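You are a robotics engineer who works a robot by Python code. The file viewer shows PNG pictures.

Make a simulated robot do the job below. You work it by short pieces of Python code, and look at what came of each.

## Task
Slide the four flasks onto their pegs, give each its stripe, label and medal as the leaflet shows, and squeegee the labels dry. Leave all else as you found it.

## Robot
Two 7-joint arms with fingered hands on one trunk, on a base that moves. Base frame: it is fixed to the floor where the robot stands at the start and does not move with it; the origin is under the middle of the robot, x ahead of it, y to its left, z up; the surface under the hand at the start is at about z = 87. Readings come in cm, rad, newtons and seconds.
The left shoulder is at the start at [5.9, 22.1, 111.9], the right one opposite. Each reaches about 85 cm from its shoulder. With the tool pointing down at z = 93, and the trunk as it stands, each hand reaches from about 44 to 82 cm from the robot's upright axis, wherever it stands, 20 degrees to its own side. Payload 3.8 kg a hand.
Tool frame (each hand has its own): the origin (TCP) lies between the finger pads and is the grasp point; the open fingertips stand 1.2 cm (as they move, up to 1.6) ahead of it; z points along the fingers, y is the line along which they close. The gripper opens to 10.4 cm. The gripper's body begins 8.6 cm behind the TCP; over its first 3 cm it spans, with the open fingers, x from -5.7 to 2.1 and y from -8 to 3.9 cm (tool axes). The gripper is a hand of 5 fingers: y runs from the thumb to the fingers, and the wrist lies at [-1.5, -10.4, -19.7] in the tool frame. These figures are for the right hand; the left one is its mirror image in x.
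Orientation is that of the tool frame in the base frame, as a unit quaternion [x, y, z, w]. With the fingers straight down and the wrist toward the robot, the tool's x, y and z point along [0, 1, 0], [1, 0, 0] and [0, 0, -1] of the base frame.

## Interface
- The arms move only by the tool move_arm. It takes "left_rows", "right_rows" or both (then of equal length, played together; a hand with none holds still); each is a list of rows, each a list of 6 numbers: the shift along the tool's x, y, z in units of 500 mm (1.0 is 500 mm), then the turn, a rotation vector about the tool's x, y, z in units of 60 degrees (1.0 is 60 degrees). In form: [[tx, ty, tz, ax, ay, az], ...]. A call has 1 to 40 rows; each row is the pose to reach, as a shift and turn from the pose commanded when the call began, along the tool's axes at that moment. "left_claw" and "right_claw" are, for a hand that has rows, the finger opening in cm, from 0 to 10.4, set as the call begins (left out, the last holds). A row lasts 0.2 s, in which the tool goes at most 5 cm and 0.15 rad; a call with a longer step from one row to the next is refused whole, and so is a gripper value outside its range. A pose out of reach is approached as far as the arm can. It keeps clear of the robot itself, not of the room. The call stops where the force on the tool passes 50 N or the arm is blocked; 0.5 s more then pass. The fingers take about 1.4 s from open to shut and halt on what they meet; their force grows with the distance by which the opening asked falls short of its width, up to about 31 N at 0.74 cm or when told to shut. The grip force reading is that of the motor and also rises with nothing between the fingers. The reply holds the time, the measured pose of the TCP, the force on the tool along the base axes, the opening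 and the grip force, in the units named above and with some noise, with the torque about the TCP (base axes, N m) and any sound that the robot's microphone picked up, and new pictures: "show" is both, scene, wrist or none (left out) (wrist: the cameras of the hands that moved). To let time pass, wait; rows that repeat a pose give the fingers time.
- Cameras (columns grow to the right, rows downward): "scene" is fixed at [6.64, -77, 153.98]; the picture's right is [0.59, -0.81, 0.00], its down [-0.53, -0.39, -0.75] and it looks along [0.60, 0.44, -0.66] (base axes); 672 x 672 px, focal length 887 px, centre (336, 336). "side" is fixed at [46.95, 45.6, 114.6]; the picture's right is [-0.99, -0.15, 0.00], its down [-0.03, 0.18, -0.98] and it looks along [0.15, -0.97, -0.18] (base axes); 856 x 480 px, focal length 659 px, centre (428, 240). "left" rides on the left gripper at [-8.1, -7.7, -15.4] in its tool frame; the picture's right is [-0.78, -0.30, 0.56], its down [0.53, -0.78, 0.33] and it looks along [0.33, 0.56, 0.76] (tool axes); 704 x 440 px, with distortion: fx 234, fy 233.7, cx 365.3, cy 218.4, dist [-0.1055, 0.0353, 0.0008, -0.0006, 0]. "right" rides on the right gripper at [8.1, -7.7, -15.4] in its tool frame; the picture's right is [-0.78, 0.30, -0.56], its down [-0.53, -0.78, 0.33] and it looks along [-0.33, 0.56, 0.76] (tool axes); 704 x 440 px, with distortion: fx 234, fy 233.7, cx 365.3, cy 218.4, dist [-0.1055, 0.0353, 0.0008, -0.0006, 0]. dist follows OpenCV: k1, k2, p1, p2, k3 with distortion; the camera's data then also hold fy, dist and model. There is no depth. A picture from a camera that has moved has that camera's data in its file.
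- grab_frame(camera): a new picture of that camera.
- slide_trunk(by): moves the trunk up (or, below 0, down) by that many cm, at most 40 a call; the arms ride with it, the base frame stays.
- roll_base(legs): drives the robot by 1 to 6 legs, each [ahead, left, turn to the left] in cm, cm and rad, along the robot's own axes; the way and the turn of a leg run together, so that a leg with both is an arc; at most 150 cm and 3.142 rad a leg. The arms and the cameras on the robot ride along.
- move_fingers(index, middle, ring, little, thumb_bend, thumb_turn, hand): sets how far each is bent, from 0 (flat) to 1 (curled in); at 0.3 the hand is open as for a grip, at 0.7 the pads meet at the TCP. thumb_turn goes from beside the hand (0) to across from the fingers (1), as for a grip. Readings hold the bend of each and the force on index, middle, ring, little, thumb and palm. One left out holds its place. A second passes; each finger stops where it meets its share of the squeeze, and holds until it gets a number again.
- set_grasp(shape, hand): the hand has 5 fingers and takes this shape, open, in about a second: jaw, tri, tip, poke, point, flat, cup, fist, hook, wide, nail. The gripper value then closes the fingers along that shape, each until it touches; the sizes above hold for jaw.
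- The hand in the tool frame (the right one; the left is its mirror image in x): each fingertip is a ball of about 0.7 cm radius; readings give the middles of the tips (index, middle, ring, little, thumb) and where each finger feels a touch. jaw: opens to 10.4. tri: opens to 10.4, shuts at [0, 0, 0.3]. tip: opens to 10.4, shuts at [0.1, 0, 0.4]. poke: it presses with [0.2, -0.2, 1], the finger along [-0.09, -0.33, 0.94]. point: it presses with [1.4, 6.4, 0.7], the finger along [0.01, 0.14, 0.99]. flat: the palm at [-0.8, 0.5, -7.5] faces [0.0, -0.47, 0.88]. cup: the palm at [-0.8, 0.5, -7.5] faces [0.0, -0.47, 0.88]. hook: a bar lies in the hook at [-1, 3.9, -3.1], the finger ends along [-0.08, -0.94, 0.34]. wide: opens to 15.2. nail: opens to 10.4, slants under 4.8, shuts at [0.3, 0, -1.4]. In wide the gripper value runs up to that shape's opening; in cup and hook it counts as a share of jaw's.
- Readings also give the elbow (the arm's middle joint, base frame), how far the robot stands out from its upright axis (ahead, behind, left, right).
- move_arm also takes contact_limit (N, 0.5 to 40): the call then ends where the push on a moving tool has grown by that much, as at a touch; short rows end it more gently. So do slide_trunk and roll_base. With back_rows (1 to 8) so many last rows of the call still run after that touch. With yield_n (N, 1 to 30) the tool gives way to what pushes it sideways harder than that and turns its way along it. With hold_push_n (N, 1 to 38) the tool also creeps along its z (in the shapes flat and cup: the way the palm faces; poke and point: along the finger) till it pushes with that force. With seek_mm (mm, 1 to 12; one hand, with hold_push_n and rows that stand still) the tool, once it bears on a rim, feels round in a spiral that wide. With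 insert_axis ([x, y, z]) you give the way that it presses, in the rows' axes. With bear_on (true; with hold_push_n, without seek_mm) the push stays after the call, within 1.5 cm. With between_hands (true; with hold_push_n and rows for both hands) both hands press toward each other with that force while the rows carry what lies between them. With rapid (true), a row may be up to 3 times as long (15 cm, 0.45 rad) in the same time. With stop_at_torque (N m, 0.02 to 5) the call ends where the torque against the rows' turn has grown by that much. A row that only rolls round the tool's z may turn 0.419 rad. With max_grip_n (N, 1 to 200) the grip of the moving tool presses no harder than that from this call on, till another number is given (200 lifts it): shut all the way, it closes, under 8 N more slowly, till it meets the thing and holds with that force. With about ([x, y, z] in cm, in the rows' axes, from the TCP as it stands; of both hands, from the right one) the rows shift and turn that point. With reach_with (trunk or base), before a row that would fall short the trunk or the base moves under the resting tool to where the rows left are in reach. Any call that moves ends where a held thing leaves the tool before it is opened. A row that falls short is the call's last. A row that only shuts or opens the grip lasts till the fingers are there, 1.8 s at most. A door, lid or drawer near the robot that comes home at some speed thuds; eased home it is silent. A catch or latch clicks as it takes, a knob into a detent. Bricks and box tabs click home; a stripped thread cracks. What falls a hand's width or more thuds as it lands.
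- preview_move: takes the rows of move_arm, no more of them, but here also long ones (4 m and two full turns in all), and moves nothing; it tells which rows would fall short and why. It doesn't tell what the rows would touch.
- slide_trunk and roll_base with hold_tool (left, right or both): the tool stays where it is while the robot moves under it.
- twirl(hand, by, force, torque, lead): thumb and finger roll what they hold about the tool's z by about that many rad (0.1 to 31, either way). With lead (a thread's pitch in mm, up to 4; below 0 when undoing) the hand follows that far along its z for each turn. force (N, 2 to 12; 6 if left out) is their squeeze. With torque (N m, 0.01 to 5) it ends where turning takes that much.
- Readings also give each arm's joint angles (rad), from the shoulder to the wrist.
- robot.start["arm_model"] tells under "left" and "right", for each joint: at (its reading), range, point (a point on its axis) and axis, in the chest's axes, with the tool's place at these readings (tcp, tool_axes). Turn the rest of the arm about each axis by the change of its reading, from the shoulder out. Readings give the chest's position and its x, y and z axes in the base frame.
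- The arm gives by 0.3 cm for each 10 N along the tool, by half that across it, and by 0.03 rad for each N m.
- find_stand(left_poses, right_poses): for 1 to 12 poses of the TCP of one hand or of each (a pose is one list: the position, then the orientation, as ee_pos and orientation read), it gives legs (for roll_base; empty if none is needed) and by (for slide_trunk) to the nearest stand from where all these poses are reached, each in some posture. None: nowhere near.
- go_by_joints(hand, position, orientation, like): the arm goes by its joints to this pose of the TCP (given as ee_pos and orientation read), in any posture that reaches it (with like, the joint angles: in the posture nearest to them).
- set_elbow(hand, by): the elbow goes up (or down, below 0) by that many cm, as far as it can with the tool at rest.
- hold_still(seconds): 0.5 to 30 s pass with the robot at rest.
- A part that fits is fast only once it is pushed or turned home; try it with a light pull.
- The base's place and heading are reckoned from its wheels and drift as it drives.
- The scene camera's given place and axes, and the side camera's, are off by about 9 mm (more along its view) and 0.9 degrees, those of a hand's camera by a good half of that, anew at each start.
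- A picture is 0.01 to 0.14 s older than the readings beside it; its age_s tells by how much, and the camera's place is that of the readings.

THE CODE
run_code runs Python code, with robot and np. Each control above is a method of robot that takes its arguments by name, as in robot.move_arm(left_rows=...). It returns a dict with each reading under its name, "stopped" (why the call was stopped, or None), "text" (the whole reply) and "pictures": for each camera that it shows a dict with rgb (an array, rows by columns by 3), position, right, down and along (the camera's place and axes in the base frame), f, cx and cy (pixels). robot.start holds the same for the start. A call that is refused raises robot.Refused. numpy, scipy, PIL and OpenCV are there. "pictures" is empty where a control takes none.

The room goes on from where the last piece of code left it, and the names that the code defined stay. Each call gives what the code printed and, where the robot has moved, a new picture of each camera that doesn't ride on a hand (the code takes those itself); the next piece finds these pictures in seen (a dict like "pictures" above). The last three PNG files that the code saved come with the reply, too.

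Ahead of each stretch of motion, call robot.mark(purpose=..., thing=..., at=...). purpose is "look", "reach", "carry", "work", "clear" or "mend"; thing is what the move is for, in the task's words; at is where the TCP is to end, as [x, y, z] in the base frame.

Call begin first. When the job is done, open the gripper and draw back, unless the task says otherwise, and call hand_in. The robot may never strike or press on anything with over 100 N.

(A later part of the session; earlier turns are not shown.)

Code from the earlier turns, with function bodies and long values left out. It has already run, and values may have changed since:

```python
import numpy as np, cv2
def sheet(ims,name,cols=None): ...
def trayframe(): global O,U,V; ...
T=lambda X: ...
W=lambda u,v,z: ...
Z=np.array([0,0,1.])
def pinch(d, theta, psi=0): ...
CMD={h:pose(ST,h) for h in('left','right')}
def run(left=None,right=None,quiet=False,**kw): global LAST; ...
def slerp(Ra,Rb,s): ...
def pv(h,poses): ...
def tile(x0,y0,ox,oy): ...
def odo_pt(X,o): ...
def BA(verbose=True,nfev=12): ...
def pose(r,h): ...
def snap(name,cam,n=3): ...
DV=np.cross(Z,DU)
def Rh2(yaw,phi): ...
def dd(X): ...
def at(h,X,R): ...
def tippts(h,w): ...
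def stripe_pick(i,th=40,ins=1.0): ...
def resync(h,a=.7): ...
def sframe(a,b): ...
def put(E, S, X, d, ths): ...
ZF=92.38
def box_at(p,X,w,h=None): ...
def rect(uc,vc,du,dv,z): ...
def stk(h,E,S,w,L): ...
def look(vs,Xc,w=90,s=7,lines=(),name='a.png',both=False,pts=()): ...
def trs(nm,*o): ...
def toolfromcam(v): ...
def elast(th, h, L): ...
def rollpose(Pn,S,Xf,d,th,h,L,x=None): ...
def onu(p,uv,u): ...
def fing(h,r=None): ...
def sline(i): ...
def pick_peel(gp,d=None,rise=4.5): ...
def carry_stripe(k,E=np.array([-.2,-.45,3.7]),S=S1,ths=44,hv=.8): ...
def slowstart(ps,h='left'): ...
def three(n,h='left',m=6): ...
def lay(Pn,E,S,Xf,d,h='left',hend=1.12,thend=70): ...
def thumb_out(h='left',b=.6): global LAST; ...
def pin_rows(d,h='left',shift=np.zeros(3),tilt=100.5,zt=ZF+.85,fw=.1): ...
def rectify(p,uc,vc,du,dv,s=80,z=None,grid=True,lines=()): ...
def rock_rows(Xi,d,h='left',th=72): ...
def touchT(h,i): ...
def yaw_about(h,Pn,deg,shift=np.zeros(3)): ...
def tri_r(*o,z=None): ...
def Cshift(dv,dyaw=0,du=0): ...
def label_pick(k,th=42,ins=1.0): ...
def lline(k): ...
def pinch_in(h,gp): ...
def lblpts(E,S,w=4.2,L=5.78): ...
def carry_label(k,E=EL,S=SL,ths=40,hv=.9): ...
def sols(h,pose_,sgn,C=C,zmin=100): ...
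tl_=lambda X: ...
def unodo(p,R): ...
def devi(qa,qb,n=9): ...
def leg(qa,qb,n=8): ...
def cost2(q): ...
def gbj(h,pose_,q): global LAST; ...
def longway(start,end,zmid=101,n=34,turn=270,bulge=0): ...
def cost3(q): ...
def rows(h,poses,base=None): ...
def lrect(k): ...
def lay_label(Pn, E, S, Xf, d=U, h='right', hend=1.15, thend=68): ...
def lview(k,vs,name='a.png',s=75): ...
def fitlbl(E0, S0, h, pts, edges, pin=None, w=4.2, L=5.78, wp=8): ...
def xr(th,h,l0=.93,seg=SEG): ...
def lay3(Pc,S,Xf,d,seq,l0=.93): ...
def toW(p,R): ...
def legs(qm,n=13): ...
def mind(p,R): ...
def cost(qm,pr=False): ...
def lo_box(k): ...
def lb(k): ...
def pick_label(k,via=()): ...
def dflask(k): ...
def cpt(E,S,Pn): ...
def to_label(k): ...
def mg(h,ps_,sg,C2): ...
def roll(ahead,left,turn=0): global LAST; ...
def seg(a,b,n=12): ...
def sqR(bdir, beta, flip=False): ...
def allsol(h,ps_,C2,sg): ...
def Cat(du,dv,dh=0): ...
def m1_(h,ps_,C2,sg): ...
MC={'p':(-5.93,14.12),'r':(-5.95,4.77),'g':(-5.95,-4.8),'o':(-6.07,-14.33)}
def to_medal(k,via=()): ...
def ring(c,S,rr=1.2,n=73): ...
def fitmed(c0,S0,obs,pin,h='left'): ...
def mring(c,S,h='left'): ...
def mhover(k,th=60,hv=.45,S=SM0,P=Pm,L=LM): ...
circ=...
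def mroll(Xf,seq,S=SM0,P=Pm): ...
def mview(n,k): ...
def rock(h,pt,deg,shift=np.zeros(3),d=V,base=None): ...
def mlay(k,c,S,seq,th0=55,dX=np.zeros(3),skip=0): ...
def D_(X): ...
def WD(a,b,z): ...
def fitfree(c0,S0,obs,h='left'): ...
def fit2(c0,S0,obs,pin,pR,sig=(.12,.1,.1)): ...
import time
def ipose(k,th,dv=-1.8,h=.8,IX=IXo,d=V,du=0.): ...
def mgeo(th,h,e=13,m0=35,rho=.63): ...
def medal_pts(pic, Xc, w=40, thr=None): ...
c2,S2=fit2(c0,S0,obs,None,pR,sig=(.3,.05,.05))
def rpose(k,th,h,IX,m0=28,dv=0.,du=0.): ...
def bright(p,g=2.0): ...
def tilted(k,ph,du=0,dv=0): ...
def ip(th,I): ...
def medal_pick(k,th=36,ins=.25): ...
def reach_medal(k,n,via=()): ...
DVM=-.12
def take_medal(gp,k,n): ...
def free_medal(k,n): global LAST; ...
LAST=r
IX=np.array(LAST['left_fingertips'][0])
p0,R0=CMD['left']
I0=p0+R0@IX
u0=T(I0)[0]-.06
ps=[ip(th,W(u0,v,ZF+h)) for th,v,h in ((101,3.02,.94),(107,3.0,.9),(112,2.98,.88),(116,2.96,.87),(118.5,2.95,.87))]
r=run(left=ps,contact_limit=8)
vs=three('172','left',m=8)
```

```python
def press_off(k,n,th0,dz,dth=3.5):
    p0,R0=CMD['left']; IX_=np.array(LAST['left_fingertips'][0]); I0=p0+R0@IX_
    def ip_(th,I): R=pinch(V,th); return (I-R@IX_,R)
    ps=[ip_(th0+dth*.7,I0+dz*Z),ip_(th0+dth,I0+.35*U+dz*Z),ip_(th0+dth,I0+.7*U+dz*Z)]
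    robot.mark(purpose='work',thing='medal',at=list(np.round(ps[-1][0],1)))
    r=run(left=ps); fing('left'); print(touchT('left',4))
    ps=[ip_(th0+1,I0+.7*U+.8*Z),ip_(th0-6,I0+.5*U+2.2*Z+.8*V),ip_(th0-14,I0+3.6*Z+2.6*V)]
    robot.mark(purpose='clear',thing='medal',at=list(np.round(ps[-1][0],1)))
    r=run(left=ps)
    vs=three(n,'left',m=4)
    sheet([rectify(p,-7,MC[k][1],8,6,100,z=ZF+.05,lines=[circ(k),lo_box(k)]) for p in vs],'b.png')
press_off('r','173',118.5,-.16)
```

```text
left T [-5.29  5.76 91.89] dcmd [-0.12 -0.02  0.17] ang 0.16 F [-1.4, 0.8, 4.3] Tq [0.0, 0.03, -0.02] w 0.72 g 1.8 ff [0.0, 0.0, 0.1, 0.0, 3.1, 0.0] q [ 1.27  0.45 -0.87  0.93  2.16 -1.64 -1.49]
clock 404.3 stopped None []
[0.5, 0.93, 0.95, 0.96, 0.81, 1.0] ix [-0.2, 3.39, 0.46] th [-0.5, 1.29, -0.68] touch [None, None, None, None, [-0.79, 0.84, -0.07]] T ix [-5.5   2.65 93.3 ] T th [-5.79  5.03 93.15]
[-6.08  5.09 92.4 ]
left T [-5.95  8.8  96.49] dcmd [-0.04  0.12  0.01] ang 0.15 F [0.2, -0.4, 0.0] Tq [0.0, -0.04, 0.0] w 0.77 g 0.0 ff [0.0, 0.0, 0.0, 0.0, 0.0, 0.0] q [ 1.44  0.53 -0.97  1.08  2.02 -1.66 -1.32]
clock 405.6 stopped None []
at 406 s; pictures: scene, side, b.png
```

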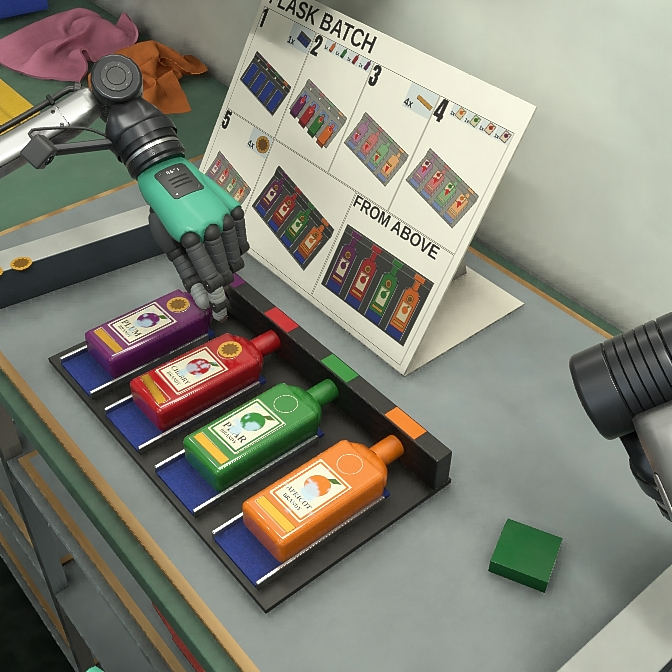

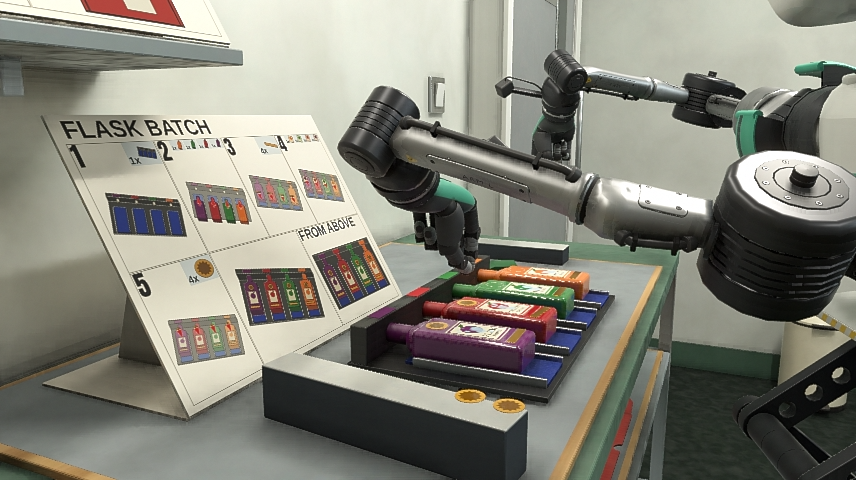

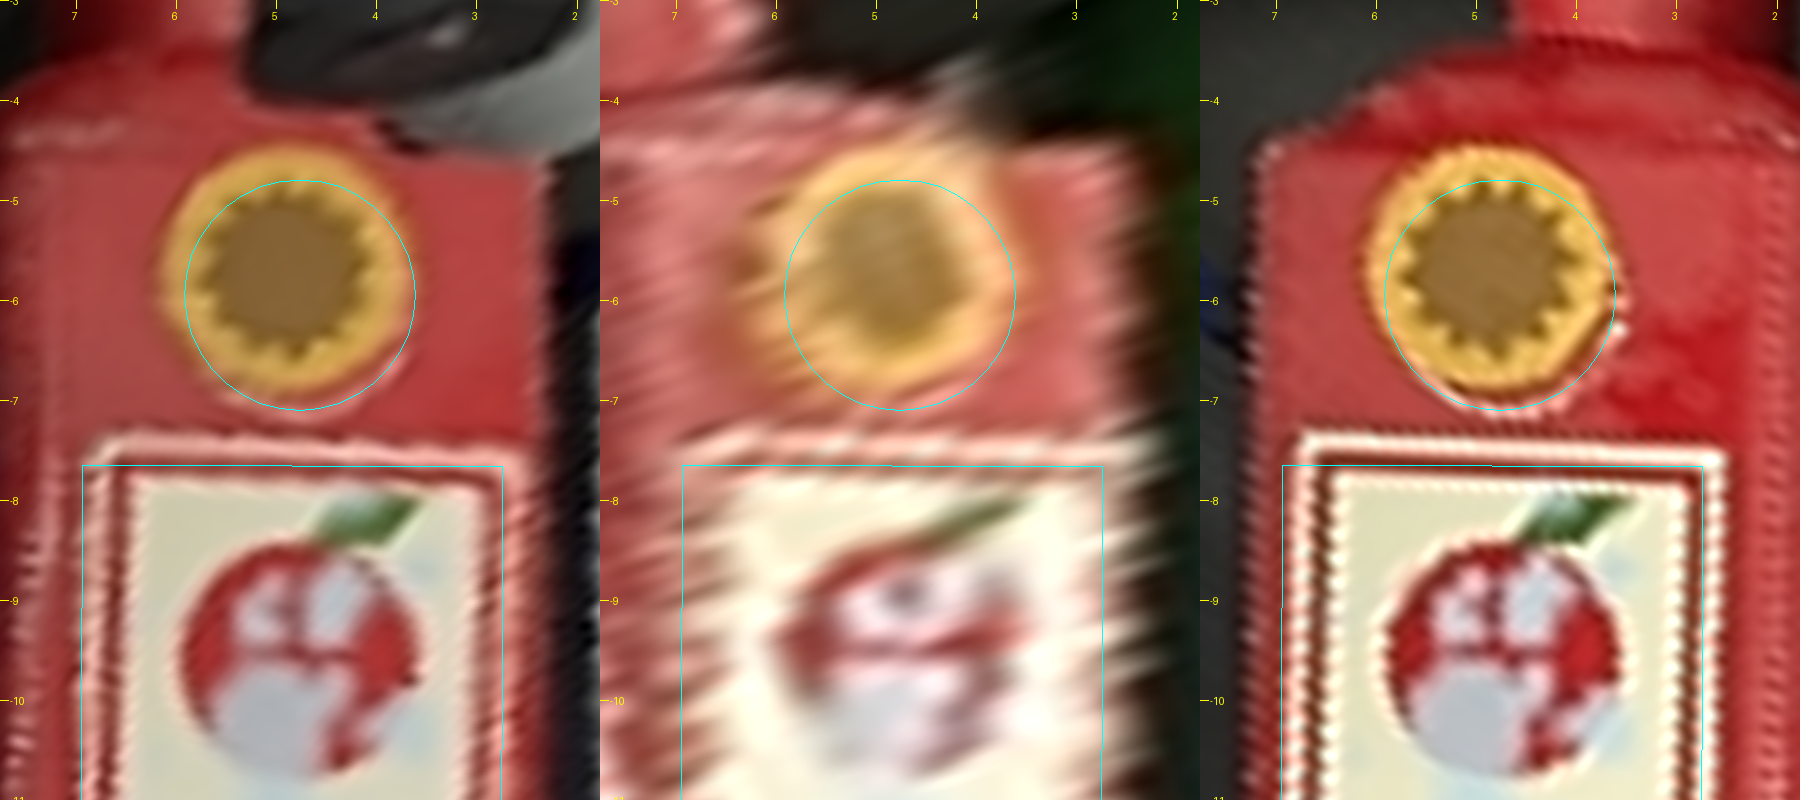

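```python
gp=reach_medal('m3','174',via=[(CMD['left'][0]+9*V-3.5*U+1.0*Z,slerp(CMD['left'][1],pinch(DV,36),.42))])
```

```text
clear left 11 rows [(0.79, 'disp', 10, (-0.0, -1.7, 0.2)), (2.89, 'table', 10, (1.1, 1.7, 0.4)), (3.06, 'fp', 9, (4.3, 3.7, -7.0)), (3.59, 'tray', 9, (2.8, 3.7, -5.1))]
every row is in reach
left T [-16.11  29.83  93.36] dcmd [0.   0.08 0.15] ang 0.42 F [0.2, -0.8, -0.3] Tq [0.02, -0.01, 0.0] w 1.61 g 0.0 ff [0.0, 0.1, 0.1, 0.0, 0.0, 0.0] q [ 1.56  0.98 -1.31  1.75  1.2  -1.78 -1.31]
clock 408.3 stopped None []
[0.64, 0.93, 0.95, 0.96, 0.65, 1.0] ix [0.04, 1.49, 0.41] th [0.11, -1.51, 0.27] touch None T ix [-16.14  29.28  91.92] T th [-15.85  30.92  94.42]
index rel rim -0.55 side 0.1
at 408 s; pictures: scene, side, c.png
```

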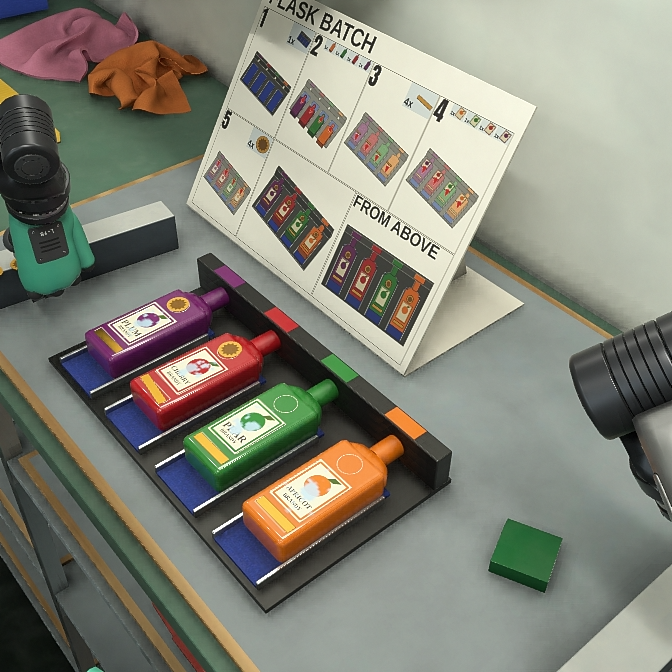

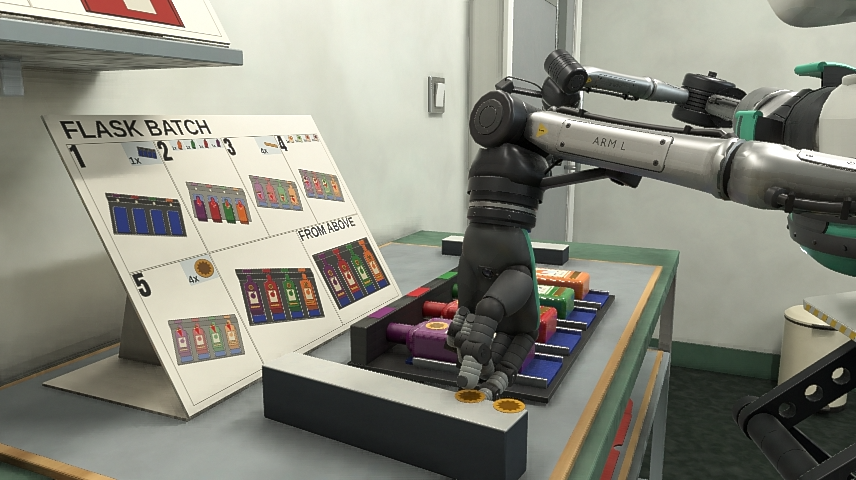

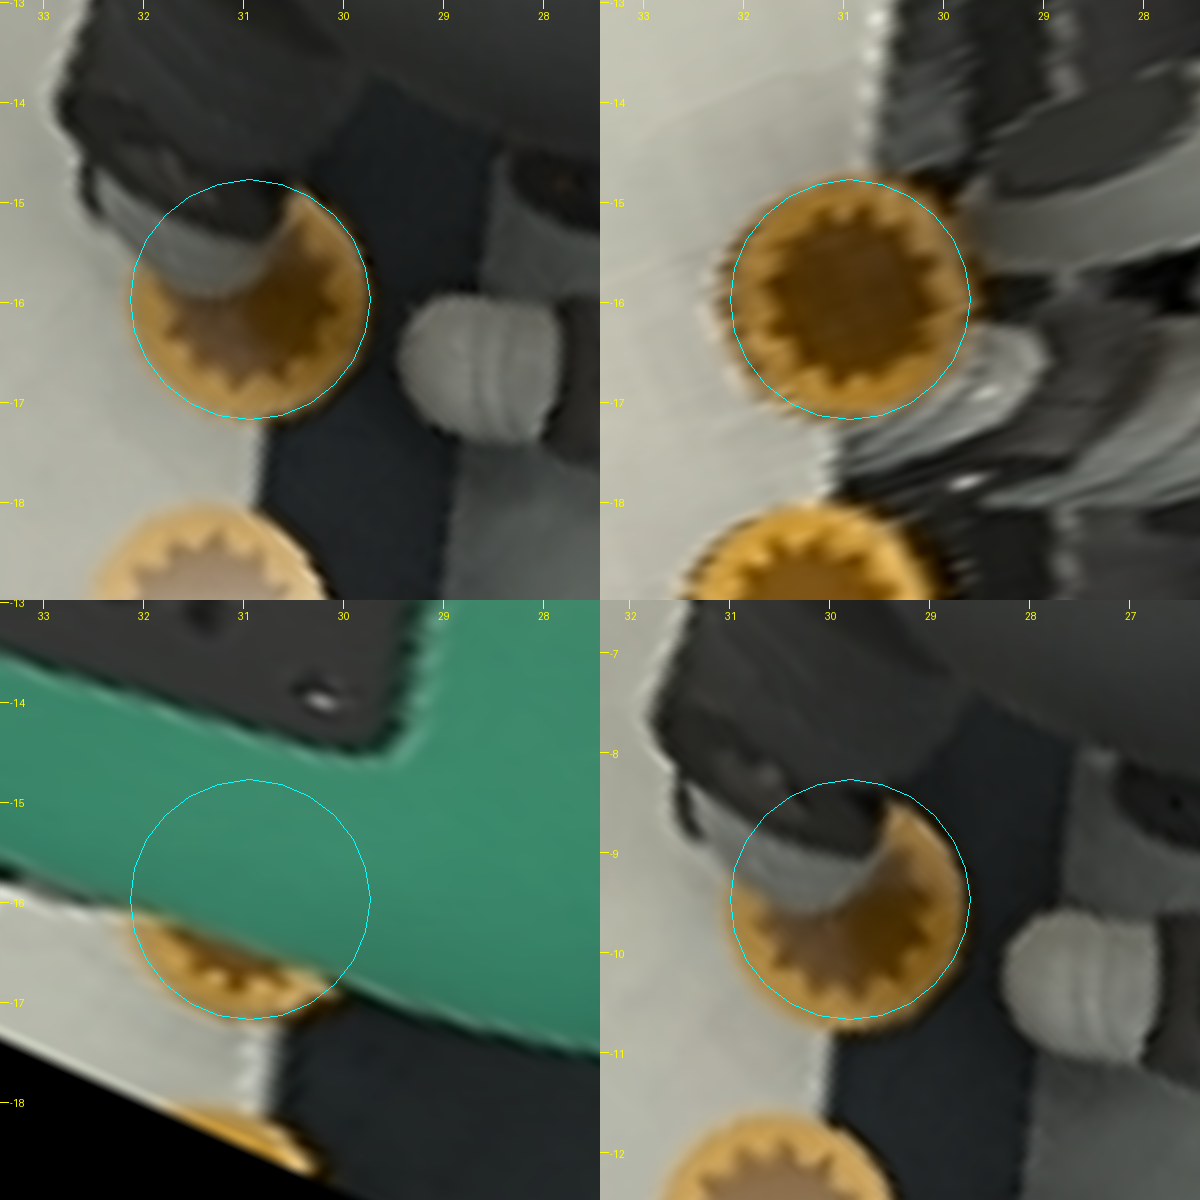

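```python
vs,cv=take_medal(gp,'g','175')
```

```text
left T [-15.97  29.91  93.19] dcmd [ 0.15  0.12 -0.02] ang 0.35 F [-0.2, 0.5, 2.0] Tq [0.06, -0.07, 0.03] w 0.0 g 5.9 ff [4.5, 0.0, 0.0, 0.0, 6.7, 0.0] q [ 1.56  0.98 -1.31  1.75  1.2  -1.78 -1.31]
clock 409.9 stopped None []
[0.7, 0.96, 0.98, 0.99, 0.7, 1.0] ix [-0.09, 0.74, 0.39] th [-0.03, -0.7, 0.21] touch [[-0.11, 0.16, 0.15], None, None, None, [-0.02, -0.14, 0.61]] T ix [-16.08  29.8   92.36] T th [-15.93  30.49  93.63]
clear left 14 rows [(0.32, 'fg', 13, (1.1, 0.7, 0.4)), (1.1, 'ng', 13, (1.1, 0.7, 0.4)), (1.78, 'fo', 13, (1.1, 3.3, -4.6)), (1.88, 'wall', 13, (4.3, 0.7, -1.9))]
every row is in reach
left T [-5.84 -5.52 94.11] dcmd [ 0.01  0.09 -0.04] ang 0.35 F [0.4, -1.2, 0.0] Tq [0.0, -0.02, -0.04] w 0.0 g 6.0 ff [4.5, 0.0, 0.1, 0.1, 4.5, 0.1] q [ 1.76  0.01 -1.49  1.18  1.46 -1.76 -0.75]
clock 413.8 stopped None []
[0.7, 1.0, 1.0, 1.0, 0.7, 1.0] ix [-0.07, 0.57, 0.32] th [0.0, -0.54, 0.3] touch [[-0.07, 0.02, 0.29], None, None, None, [-0.1, -0.01, 0.25]] T ix [-5.92 -5.69 93.48] T th [-5.84 -4.92 94.28]
at 414 s; pictures: scene, side, a.png
```

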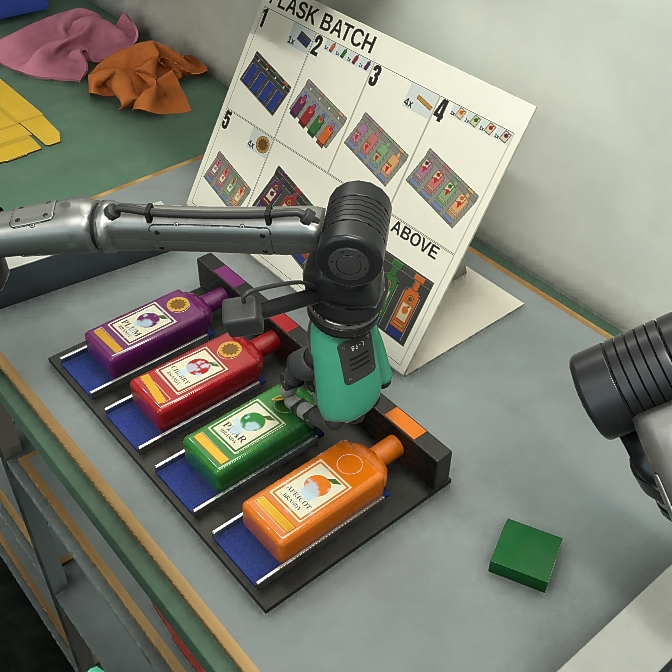

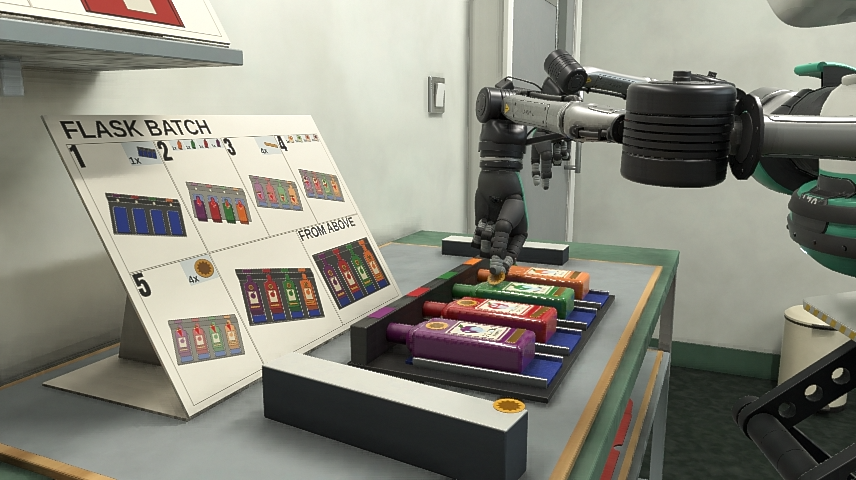

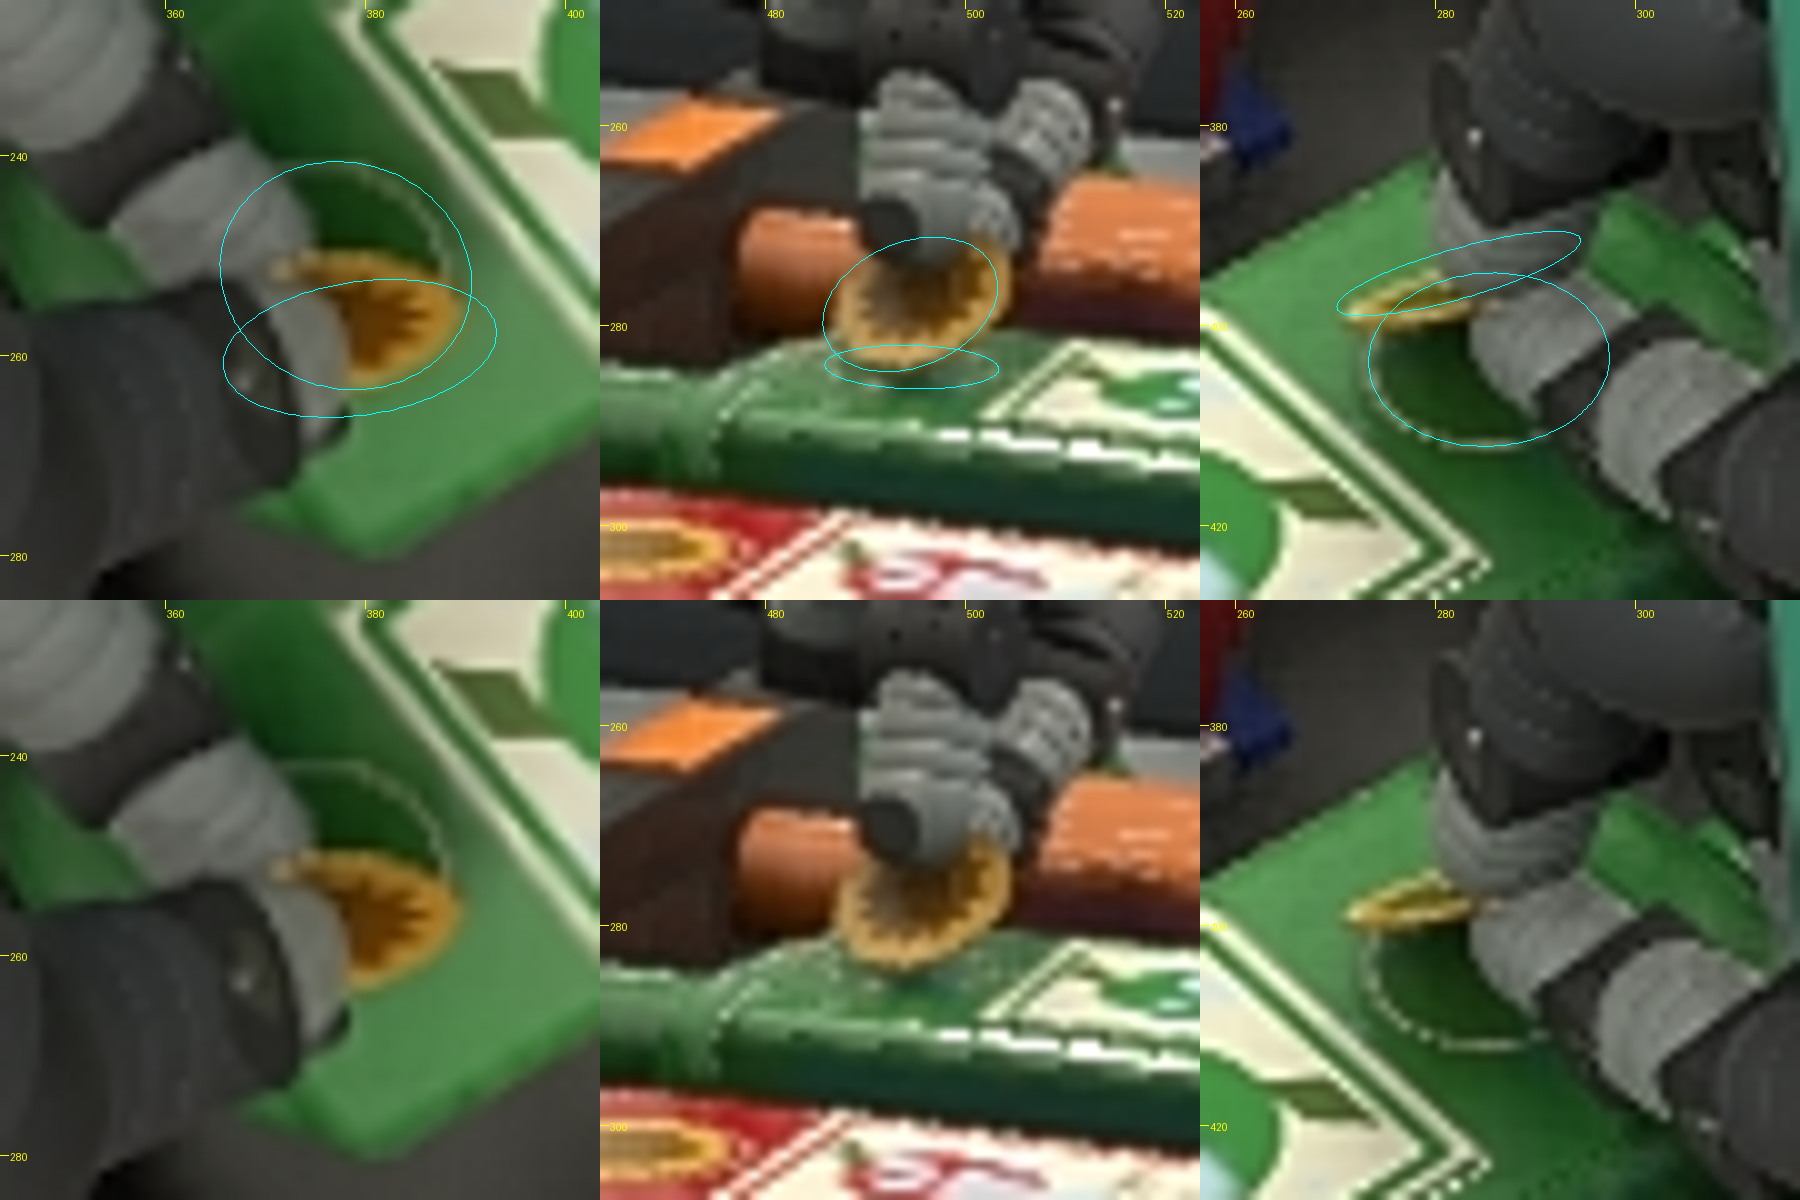

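```python
IX=np.array([0,2.45,.40])
def free_medal(k,n):
    global LAST
    b=ipose(k,48,dv=-.9+DVM,h=1.5,IX=np.array([0,2.45,.40]),du=-.05); p0,R0=CMD['left']
    robot.mark(purpose='carry',thing='medal',at=list(np.round(b[0],1)))
    r=run(left=[(p0+(b[0]-p0)*f,slerp(R0,b[1],f)) for f in (.45,.85,1)],left_claw=3.7); fing('left')
    for _ in range(6): robot.grab_frame(camera='left')
    time.sleep(.5)
    r=robot.move_fingers(thumb_bend=.78,hand='left'); LAST=r; fing('left'); print(r['left_finger forces'])
    vs=three(n,'left',4); l,d,s=vs; pR=pose(LAST,'left'); Xc=pR[0]+pR[1]@c2
    cv=look(list(vs),Xc-.5*Z,w=60,s=10,lines=[circ(k),mring(c2,S2)],both=True); return vs,cv
vs,cv=free_medal('g','176')
```

```text
left T [-6.09 -4.23 95.9 ] dcmd [-0.05 -0.06  0.08] ang 0.31 F [0.0, -0.2, 0.5] Tq [0.0, 0.02, -0.01] w 3.09 g 0.1 ff [0.8, 0.0, 0.0, 0.0, 0.0, 0.1] q [ 1.77  0.07 -1.44  1.22  1.49 -1.77 -0.76]
clock 414.9 stopped None []
[0.56, 0.97, 0.99, 0.99, 0.62, 1.0] ix [0.02, 2.47, 0.3] th [0.03, -2.12, 0.33] touch [[0.01, 2.0, 0.09], None, None, None, None] T ix [-6.08 -5.87 94.03] T th [-6.05 -2.44 97.07]
[0.55, 0.93, 0.95, 0.96, 0.77, 1.0] ix [0.01, 2.56, 0.36] th [-0.26, -0.39, 0.04] touch [[-0.04, 1.96, 0.16], None, None, None, None] T ix [-6.09 -5.89 93.9 ] T th [-6.35 -3.91 96.11]
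[0.8, 0.0, 0.0, 0.0, 0.0, 0.0]
at 417 s; pictures: scene, side, a.png
```

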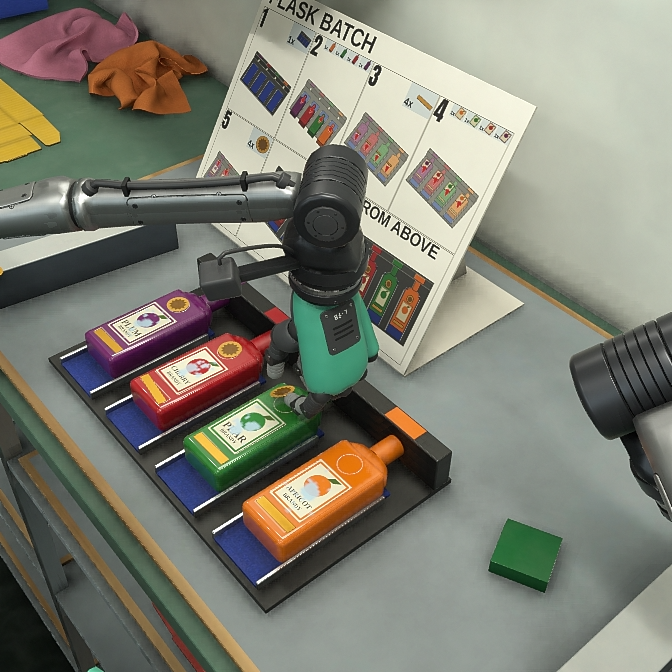

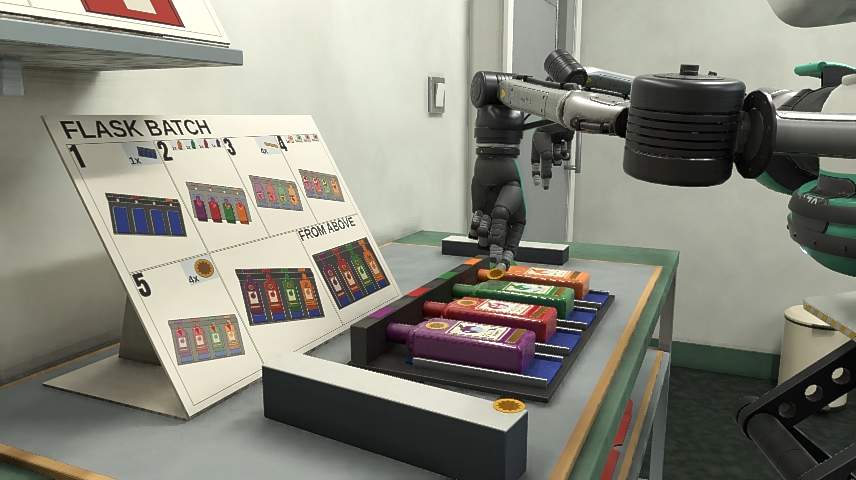

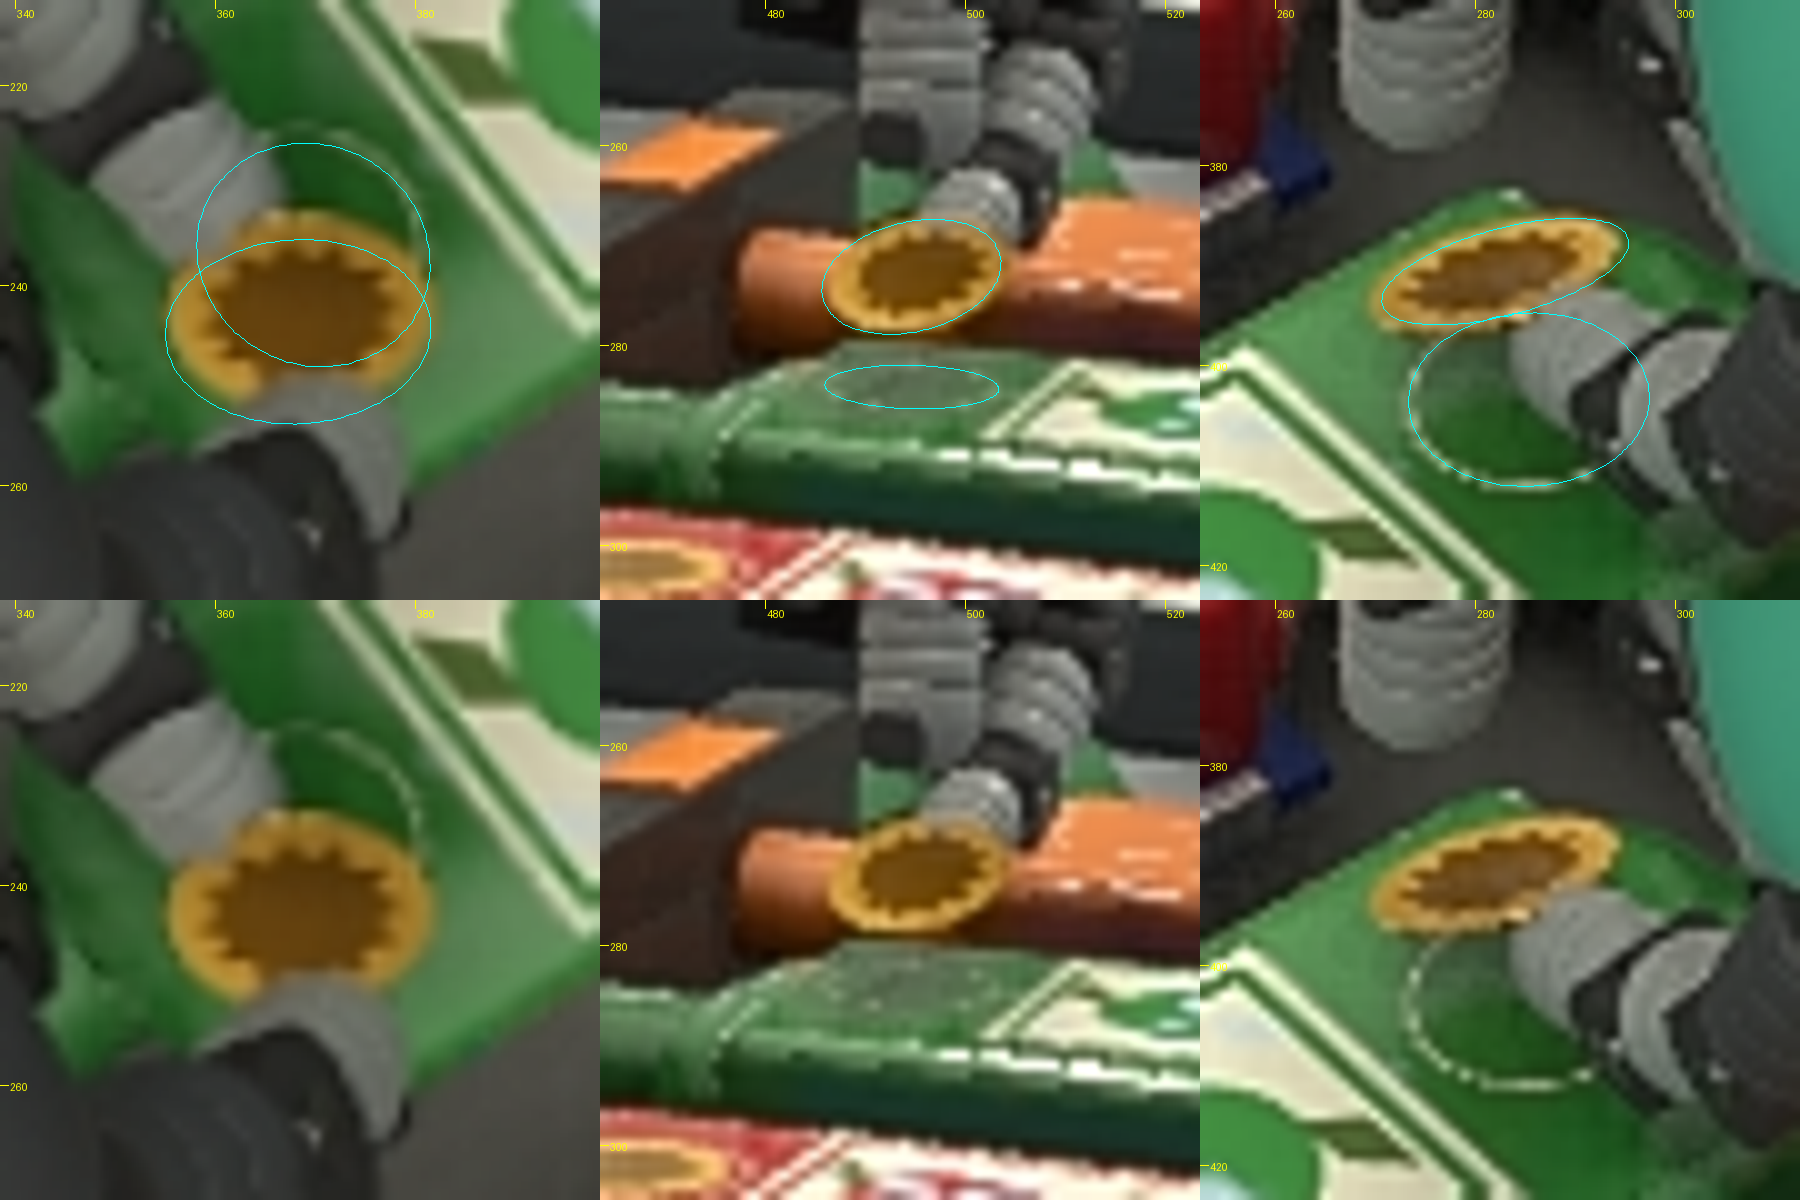

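```python
def lean(k,n,du=0.,m0=30):
    resync('left',.6); IX_=np.array(LAST['left_fingertips'][0])
    ps=[ipose(k,54,dv=-1.0+DVM,h=1.28,IX=IX_,du=du)]+[rpose(k,th,h,IX_,m0=m0,dv=DVM+e,du=du) for th,h,e in ((61,1.08,-.05),(68,.98,-.08),(75,.95,-.12),(82,.95,-.15),(89,.95,-.18),(95,.95,-.2))]
    print([T(p+R@IX_).round(2) for p,R in ps]); t=pv('left',ps); assert 'every row' in t,t
    robot.mark(purpose='carry',thing='medal',at=list(np.round(ps[-1][0],1)))
    r=run(left=ps); fing('left')
    vs=three(n,'left',m=4)
    look([bright(x,1.7) for x in vs],W(MC[k][0],MC[k][1],93.0),w=40,s=15,lines=[tilted(k,30,dv=-.4),circ(k)],both=True)
lean('g','177',du=0.)
```

```text
[array([-6.  , -5.82, 93.66]), array([-6.  , -5.77, 93.46]), array([-6.  , -5.98, 93.36]), array([-6.  , -6.13, 93.33]), array([-6.  , -6.25, 93.33]), array([-6.  , -6.36, 93.33]), array([-6.  , -6.44, 93.33])]
left T [-6.01 -3.71 93.34] dcmd [ 0.04  0.15 -0.13] ang 0.34 F [0.1, 1.3, 0.0] Tq [-0.02, 0.01, -0.03] w 0.54 g 0.4 ff [0.7, 0.1, 0.0, 0.0, 0.1, 0.0] q [ 1.43  0.4  -1.09  1.32  1.84 -1.46 -1.05]
clock 419.2 stopped None []
[0.55, 0.93, 0.95, 0.96, 0.78, 1.0] ix [0.01, 2.56, 0.36] th [-0.36, 0.62, -0.26] touch [[0.03, 2.07, 0.21], None, None, None, None] T ix [-6.01 -6.29 93.22] T th [-6.37 -4.3  93.66]
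at 419 s; pictures: scene, side, a.png
```

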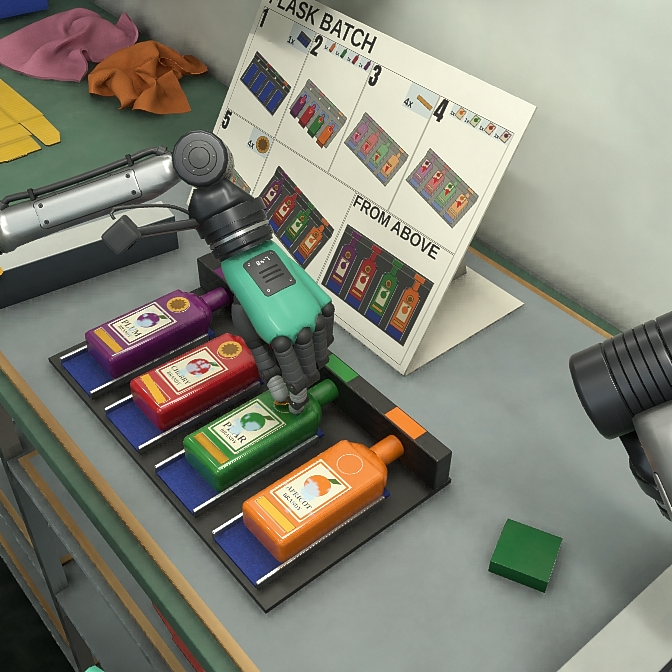

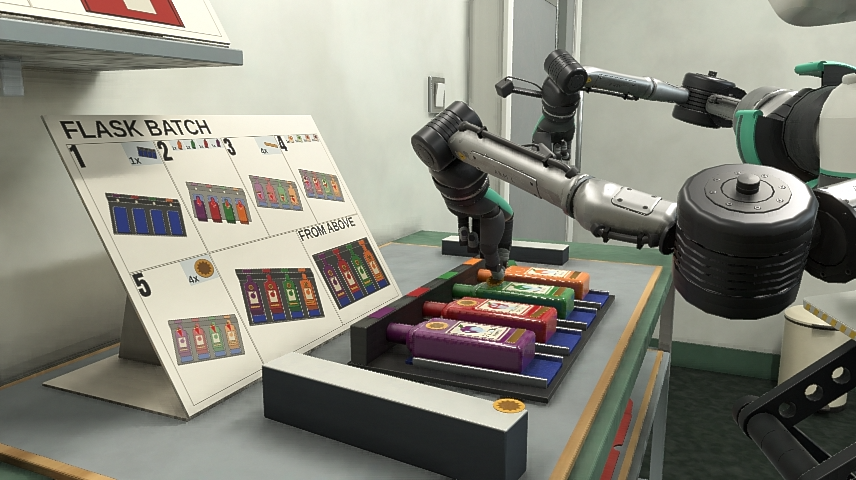

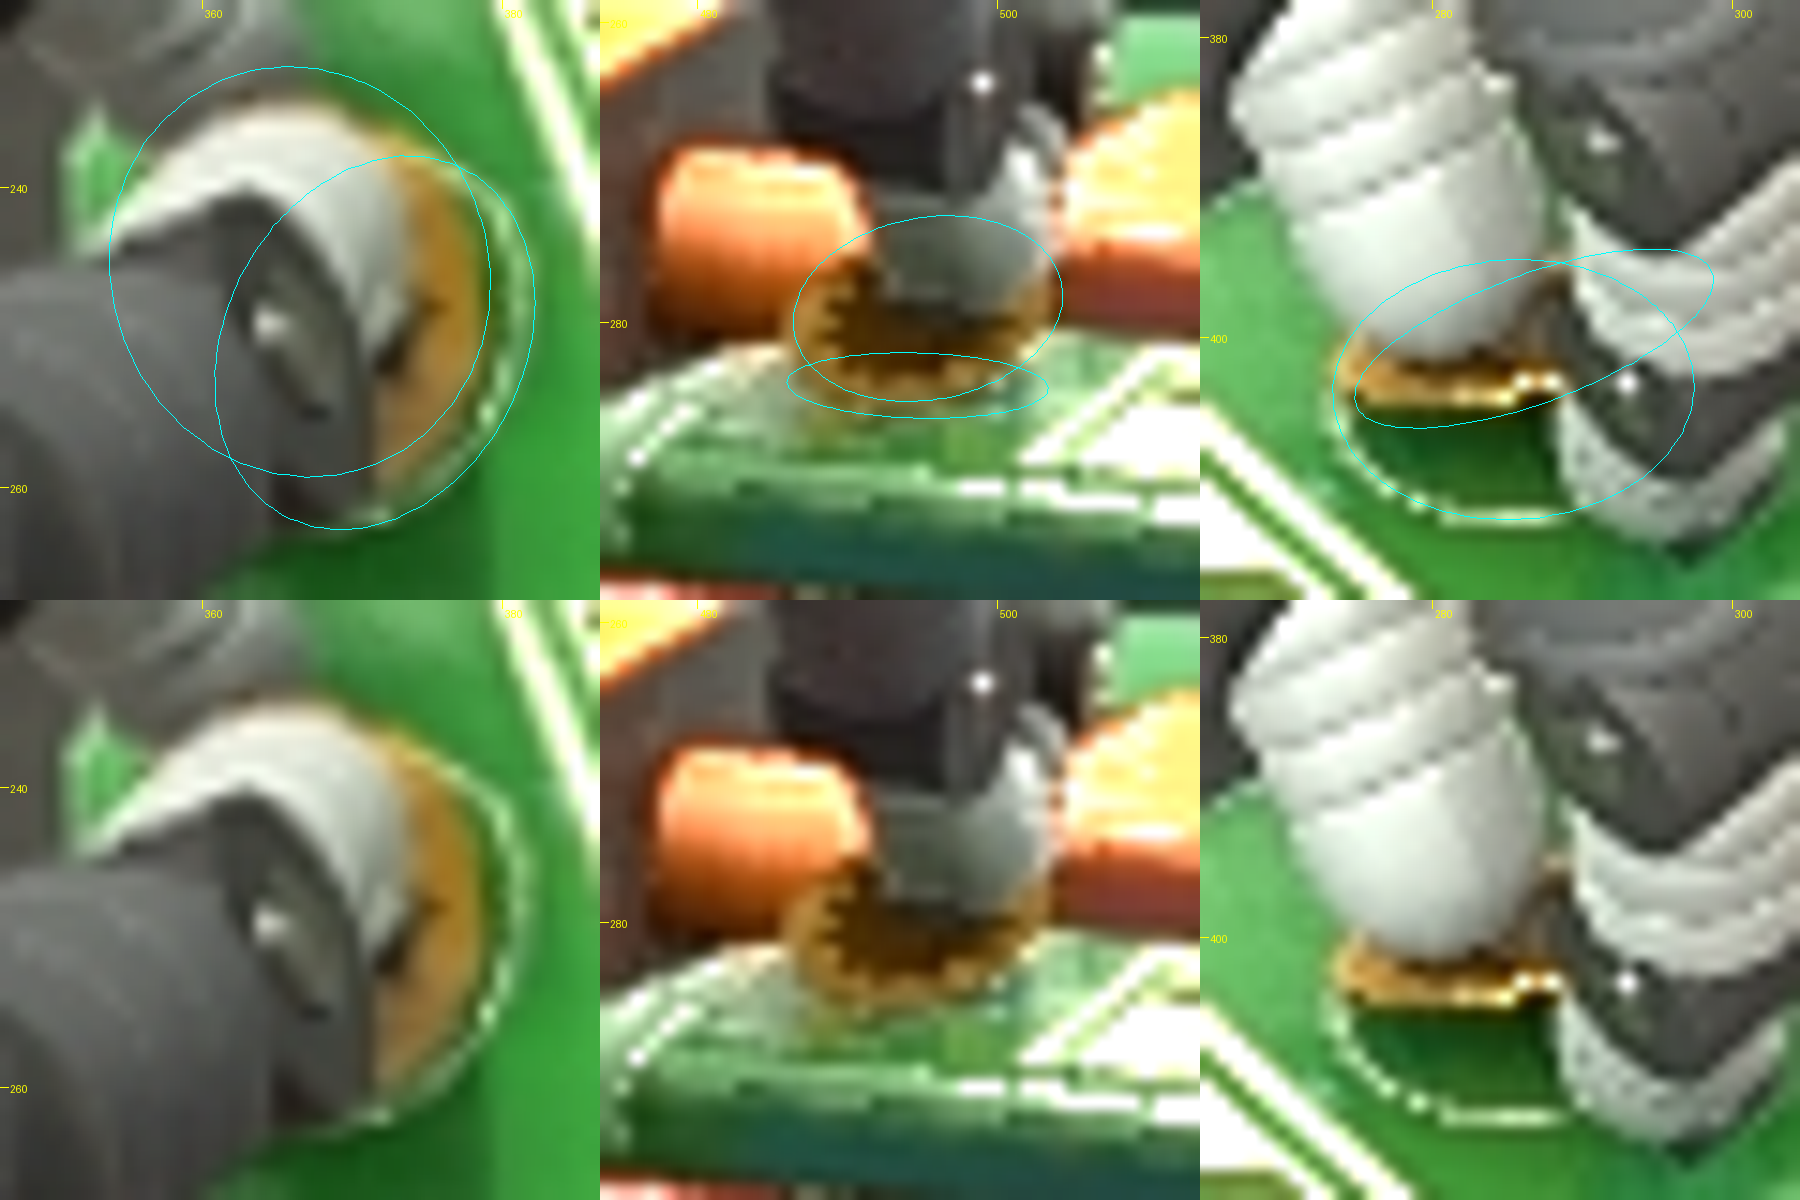

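```python
resync('left',.5); IX=np.array(LAST['left_fingertips'][0]); p0,R0=CMD['left']; I0=p0+R0@IX; print(T(I0))
ps=[ip(th,W(u,v,ZF+h)) for th,u,v,h in ((100,-6.08,-6.52,.97),(105,-6.12,-6.62,.97),(109,-6.13,-6.68,.93),(112,-6.13,-6.69,.88))]
robot.mark(purpose='work',thing='medal',at=list(np.round(ps[-1][0],1)))
r=run(left=ps,contact_limit=8); fing('left'); print(touchT('left',4))
vs=three('178','left',m=4); l,d,s=vs
cv=look([bright(x,1.5) for x in vs],W(MC['g'][0],MC['g'][1],92.8),w=50,s=12,lines=[circ('g')],both=True)
```

```text
[-6.   -6.36 93.27]
left T [-6.09 -4.23 92.84] dcmd [ 0.04 -0.06  0.21] ang 0.18 F [-0.7, -0.9, 0.1] Tq [0.02, 0.03, -0.02] w 0.54 g 0.5 ff [0.0, 0.0, 0.0, 0.1, 0.6, 0.0] q [ 1.27  0.42 -0.96  1.28  2.   -1.42 -1.2 ]
clock 420.8 stopped None []
[0.55, 0.93, 0.95, 0.96, 0.78, 1.0] ix [0.01, 2.56, 0.36] th [-0.26, 0.68, -0.33] touch [None, None, None, None, [-0.68, 0.62, 0.69]] T ix [-6.09 -6.74 93.46] T th [-6.35 -4.73 93.4 ]
[-6.77 -5.06 92.43]
at 421 s; pictures: scene, side, a.png
```

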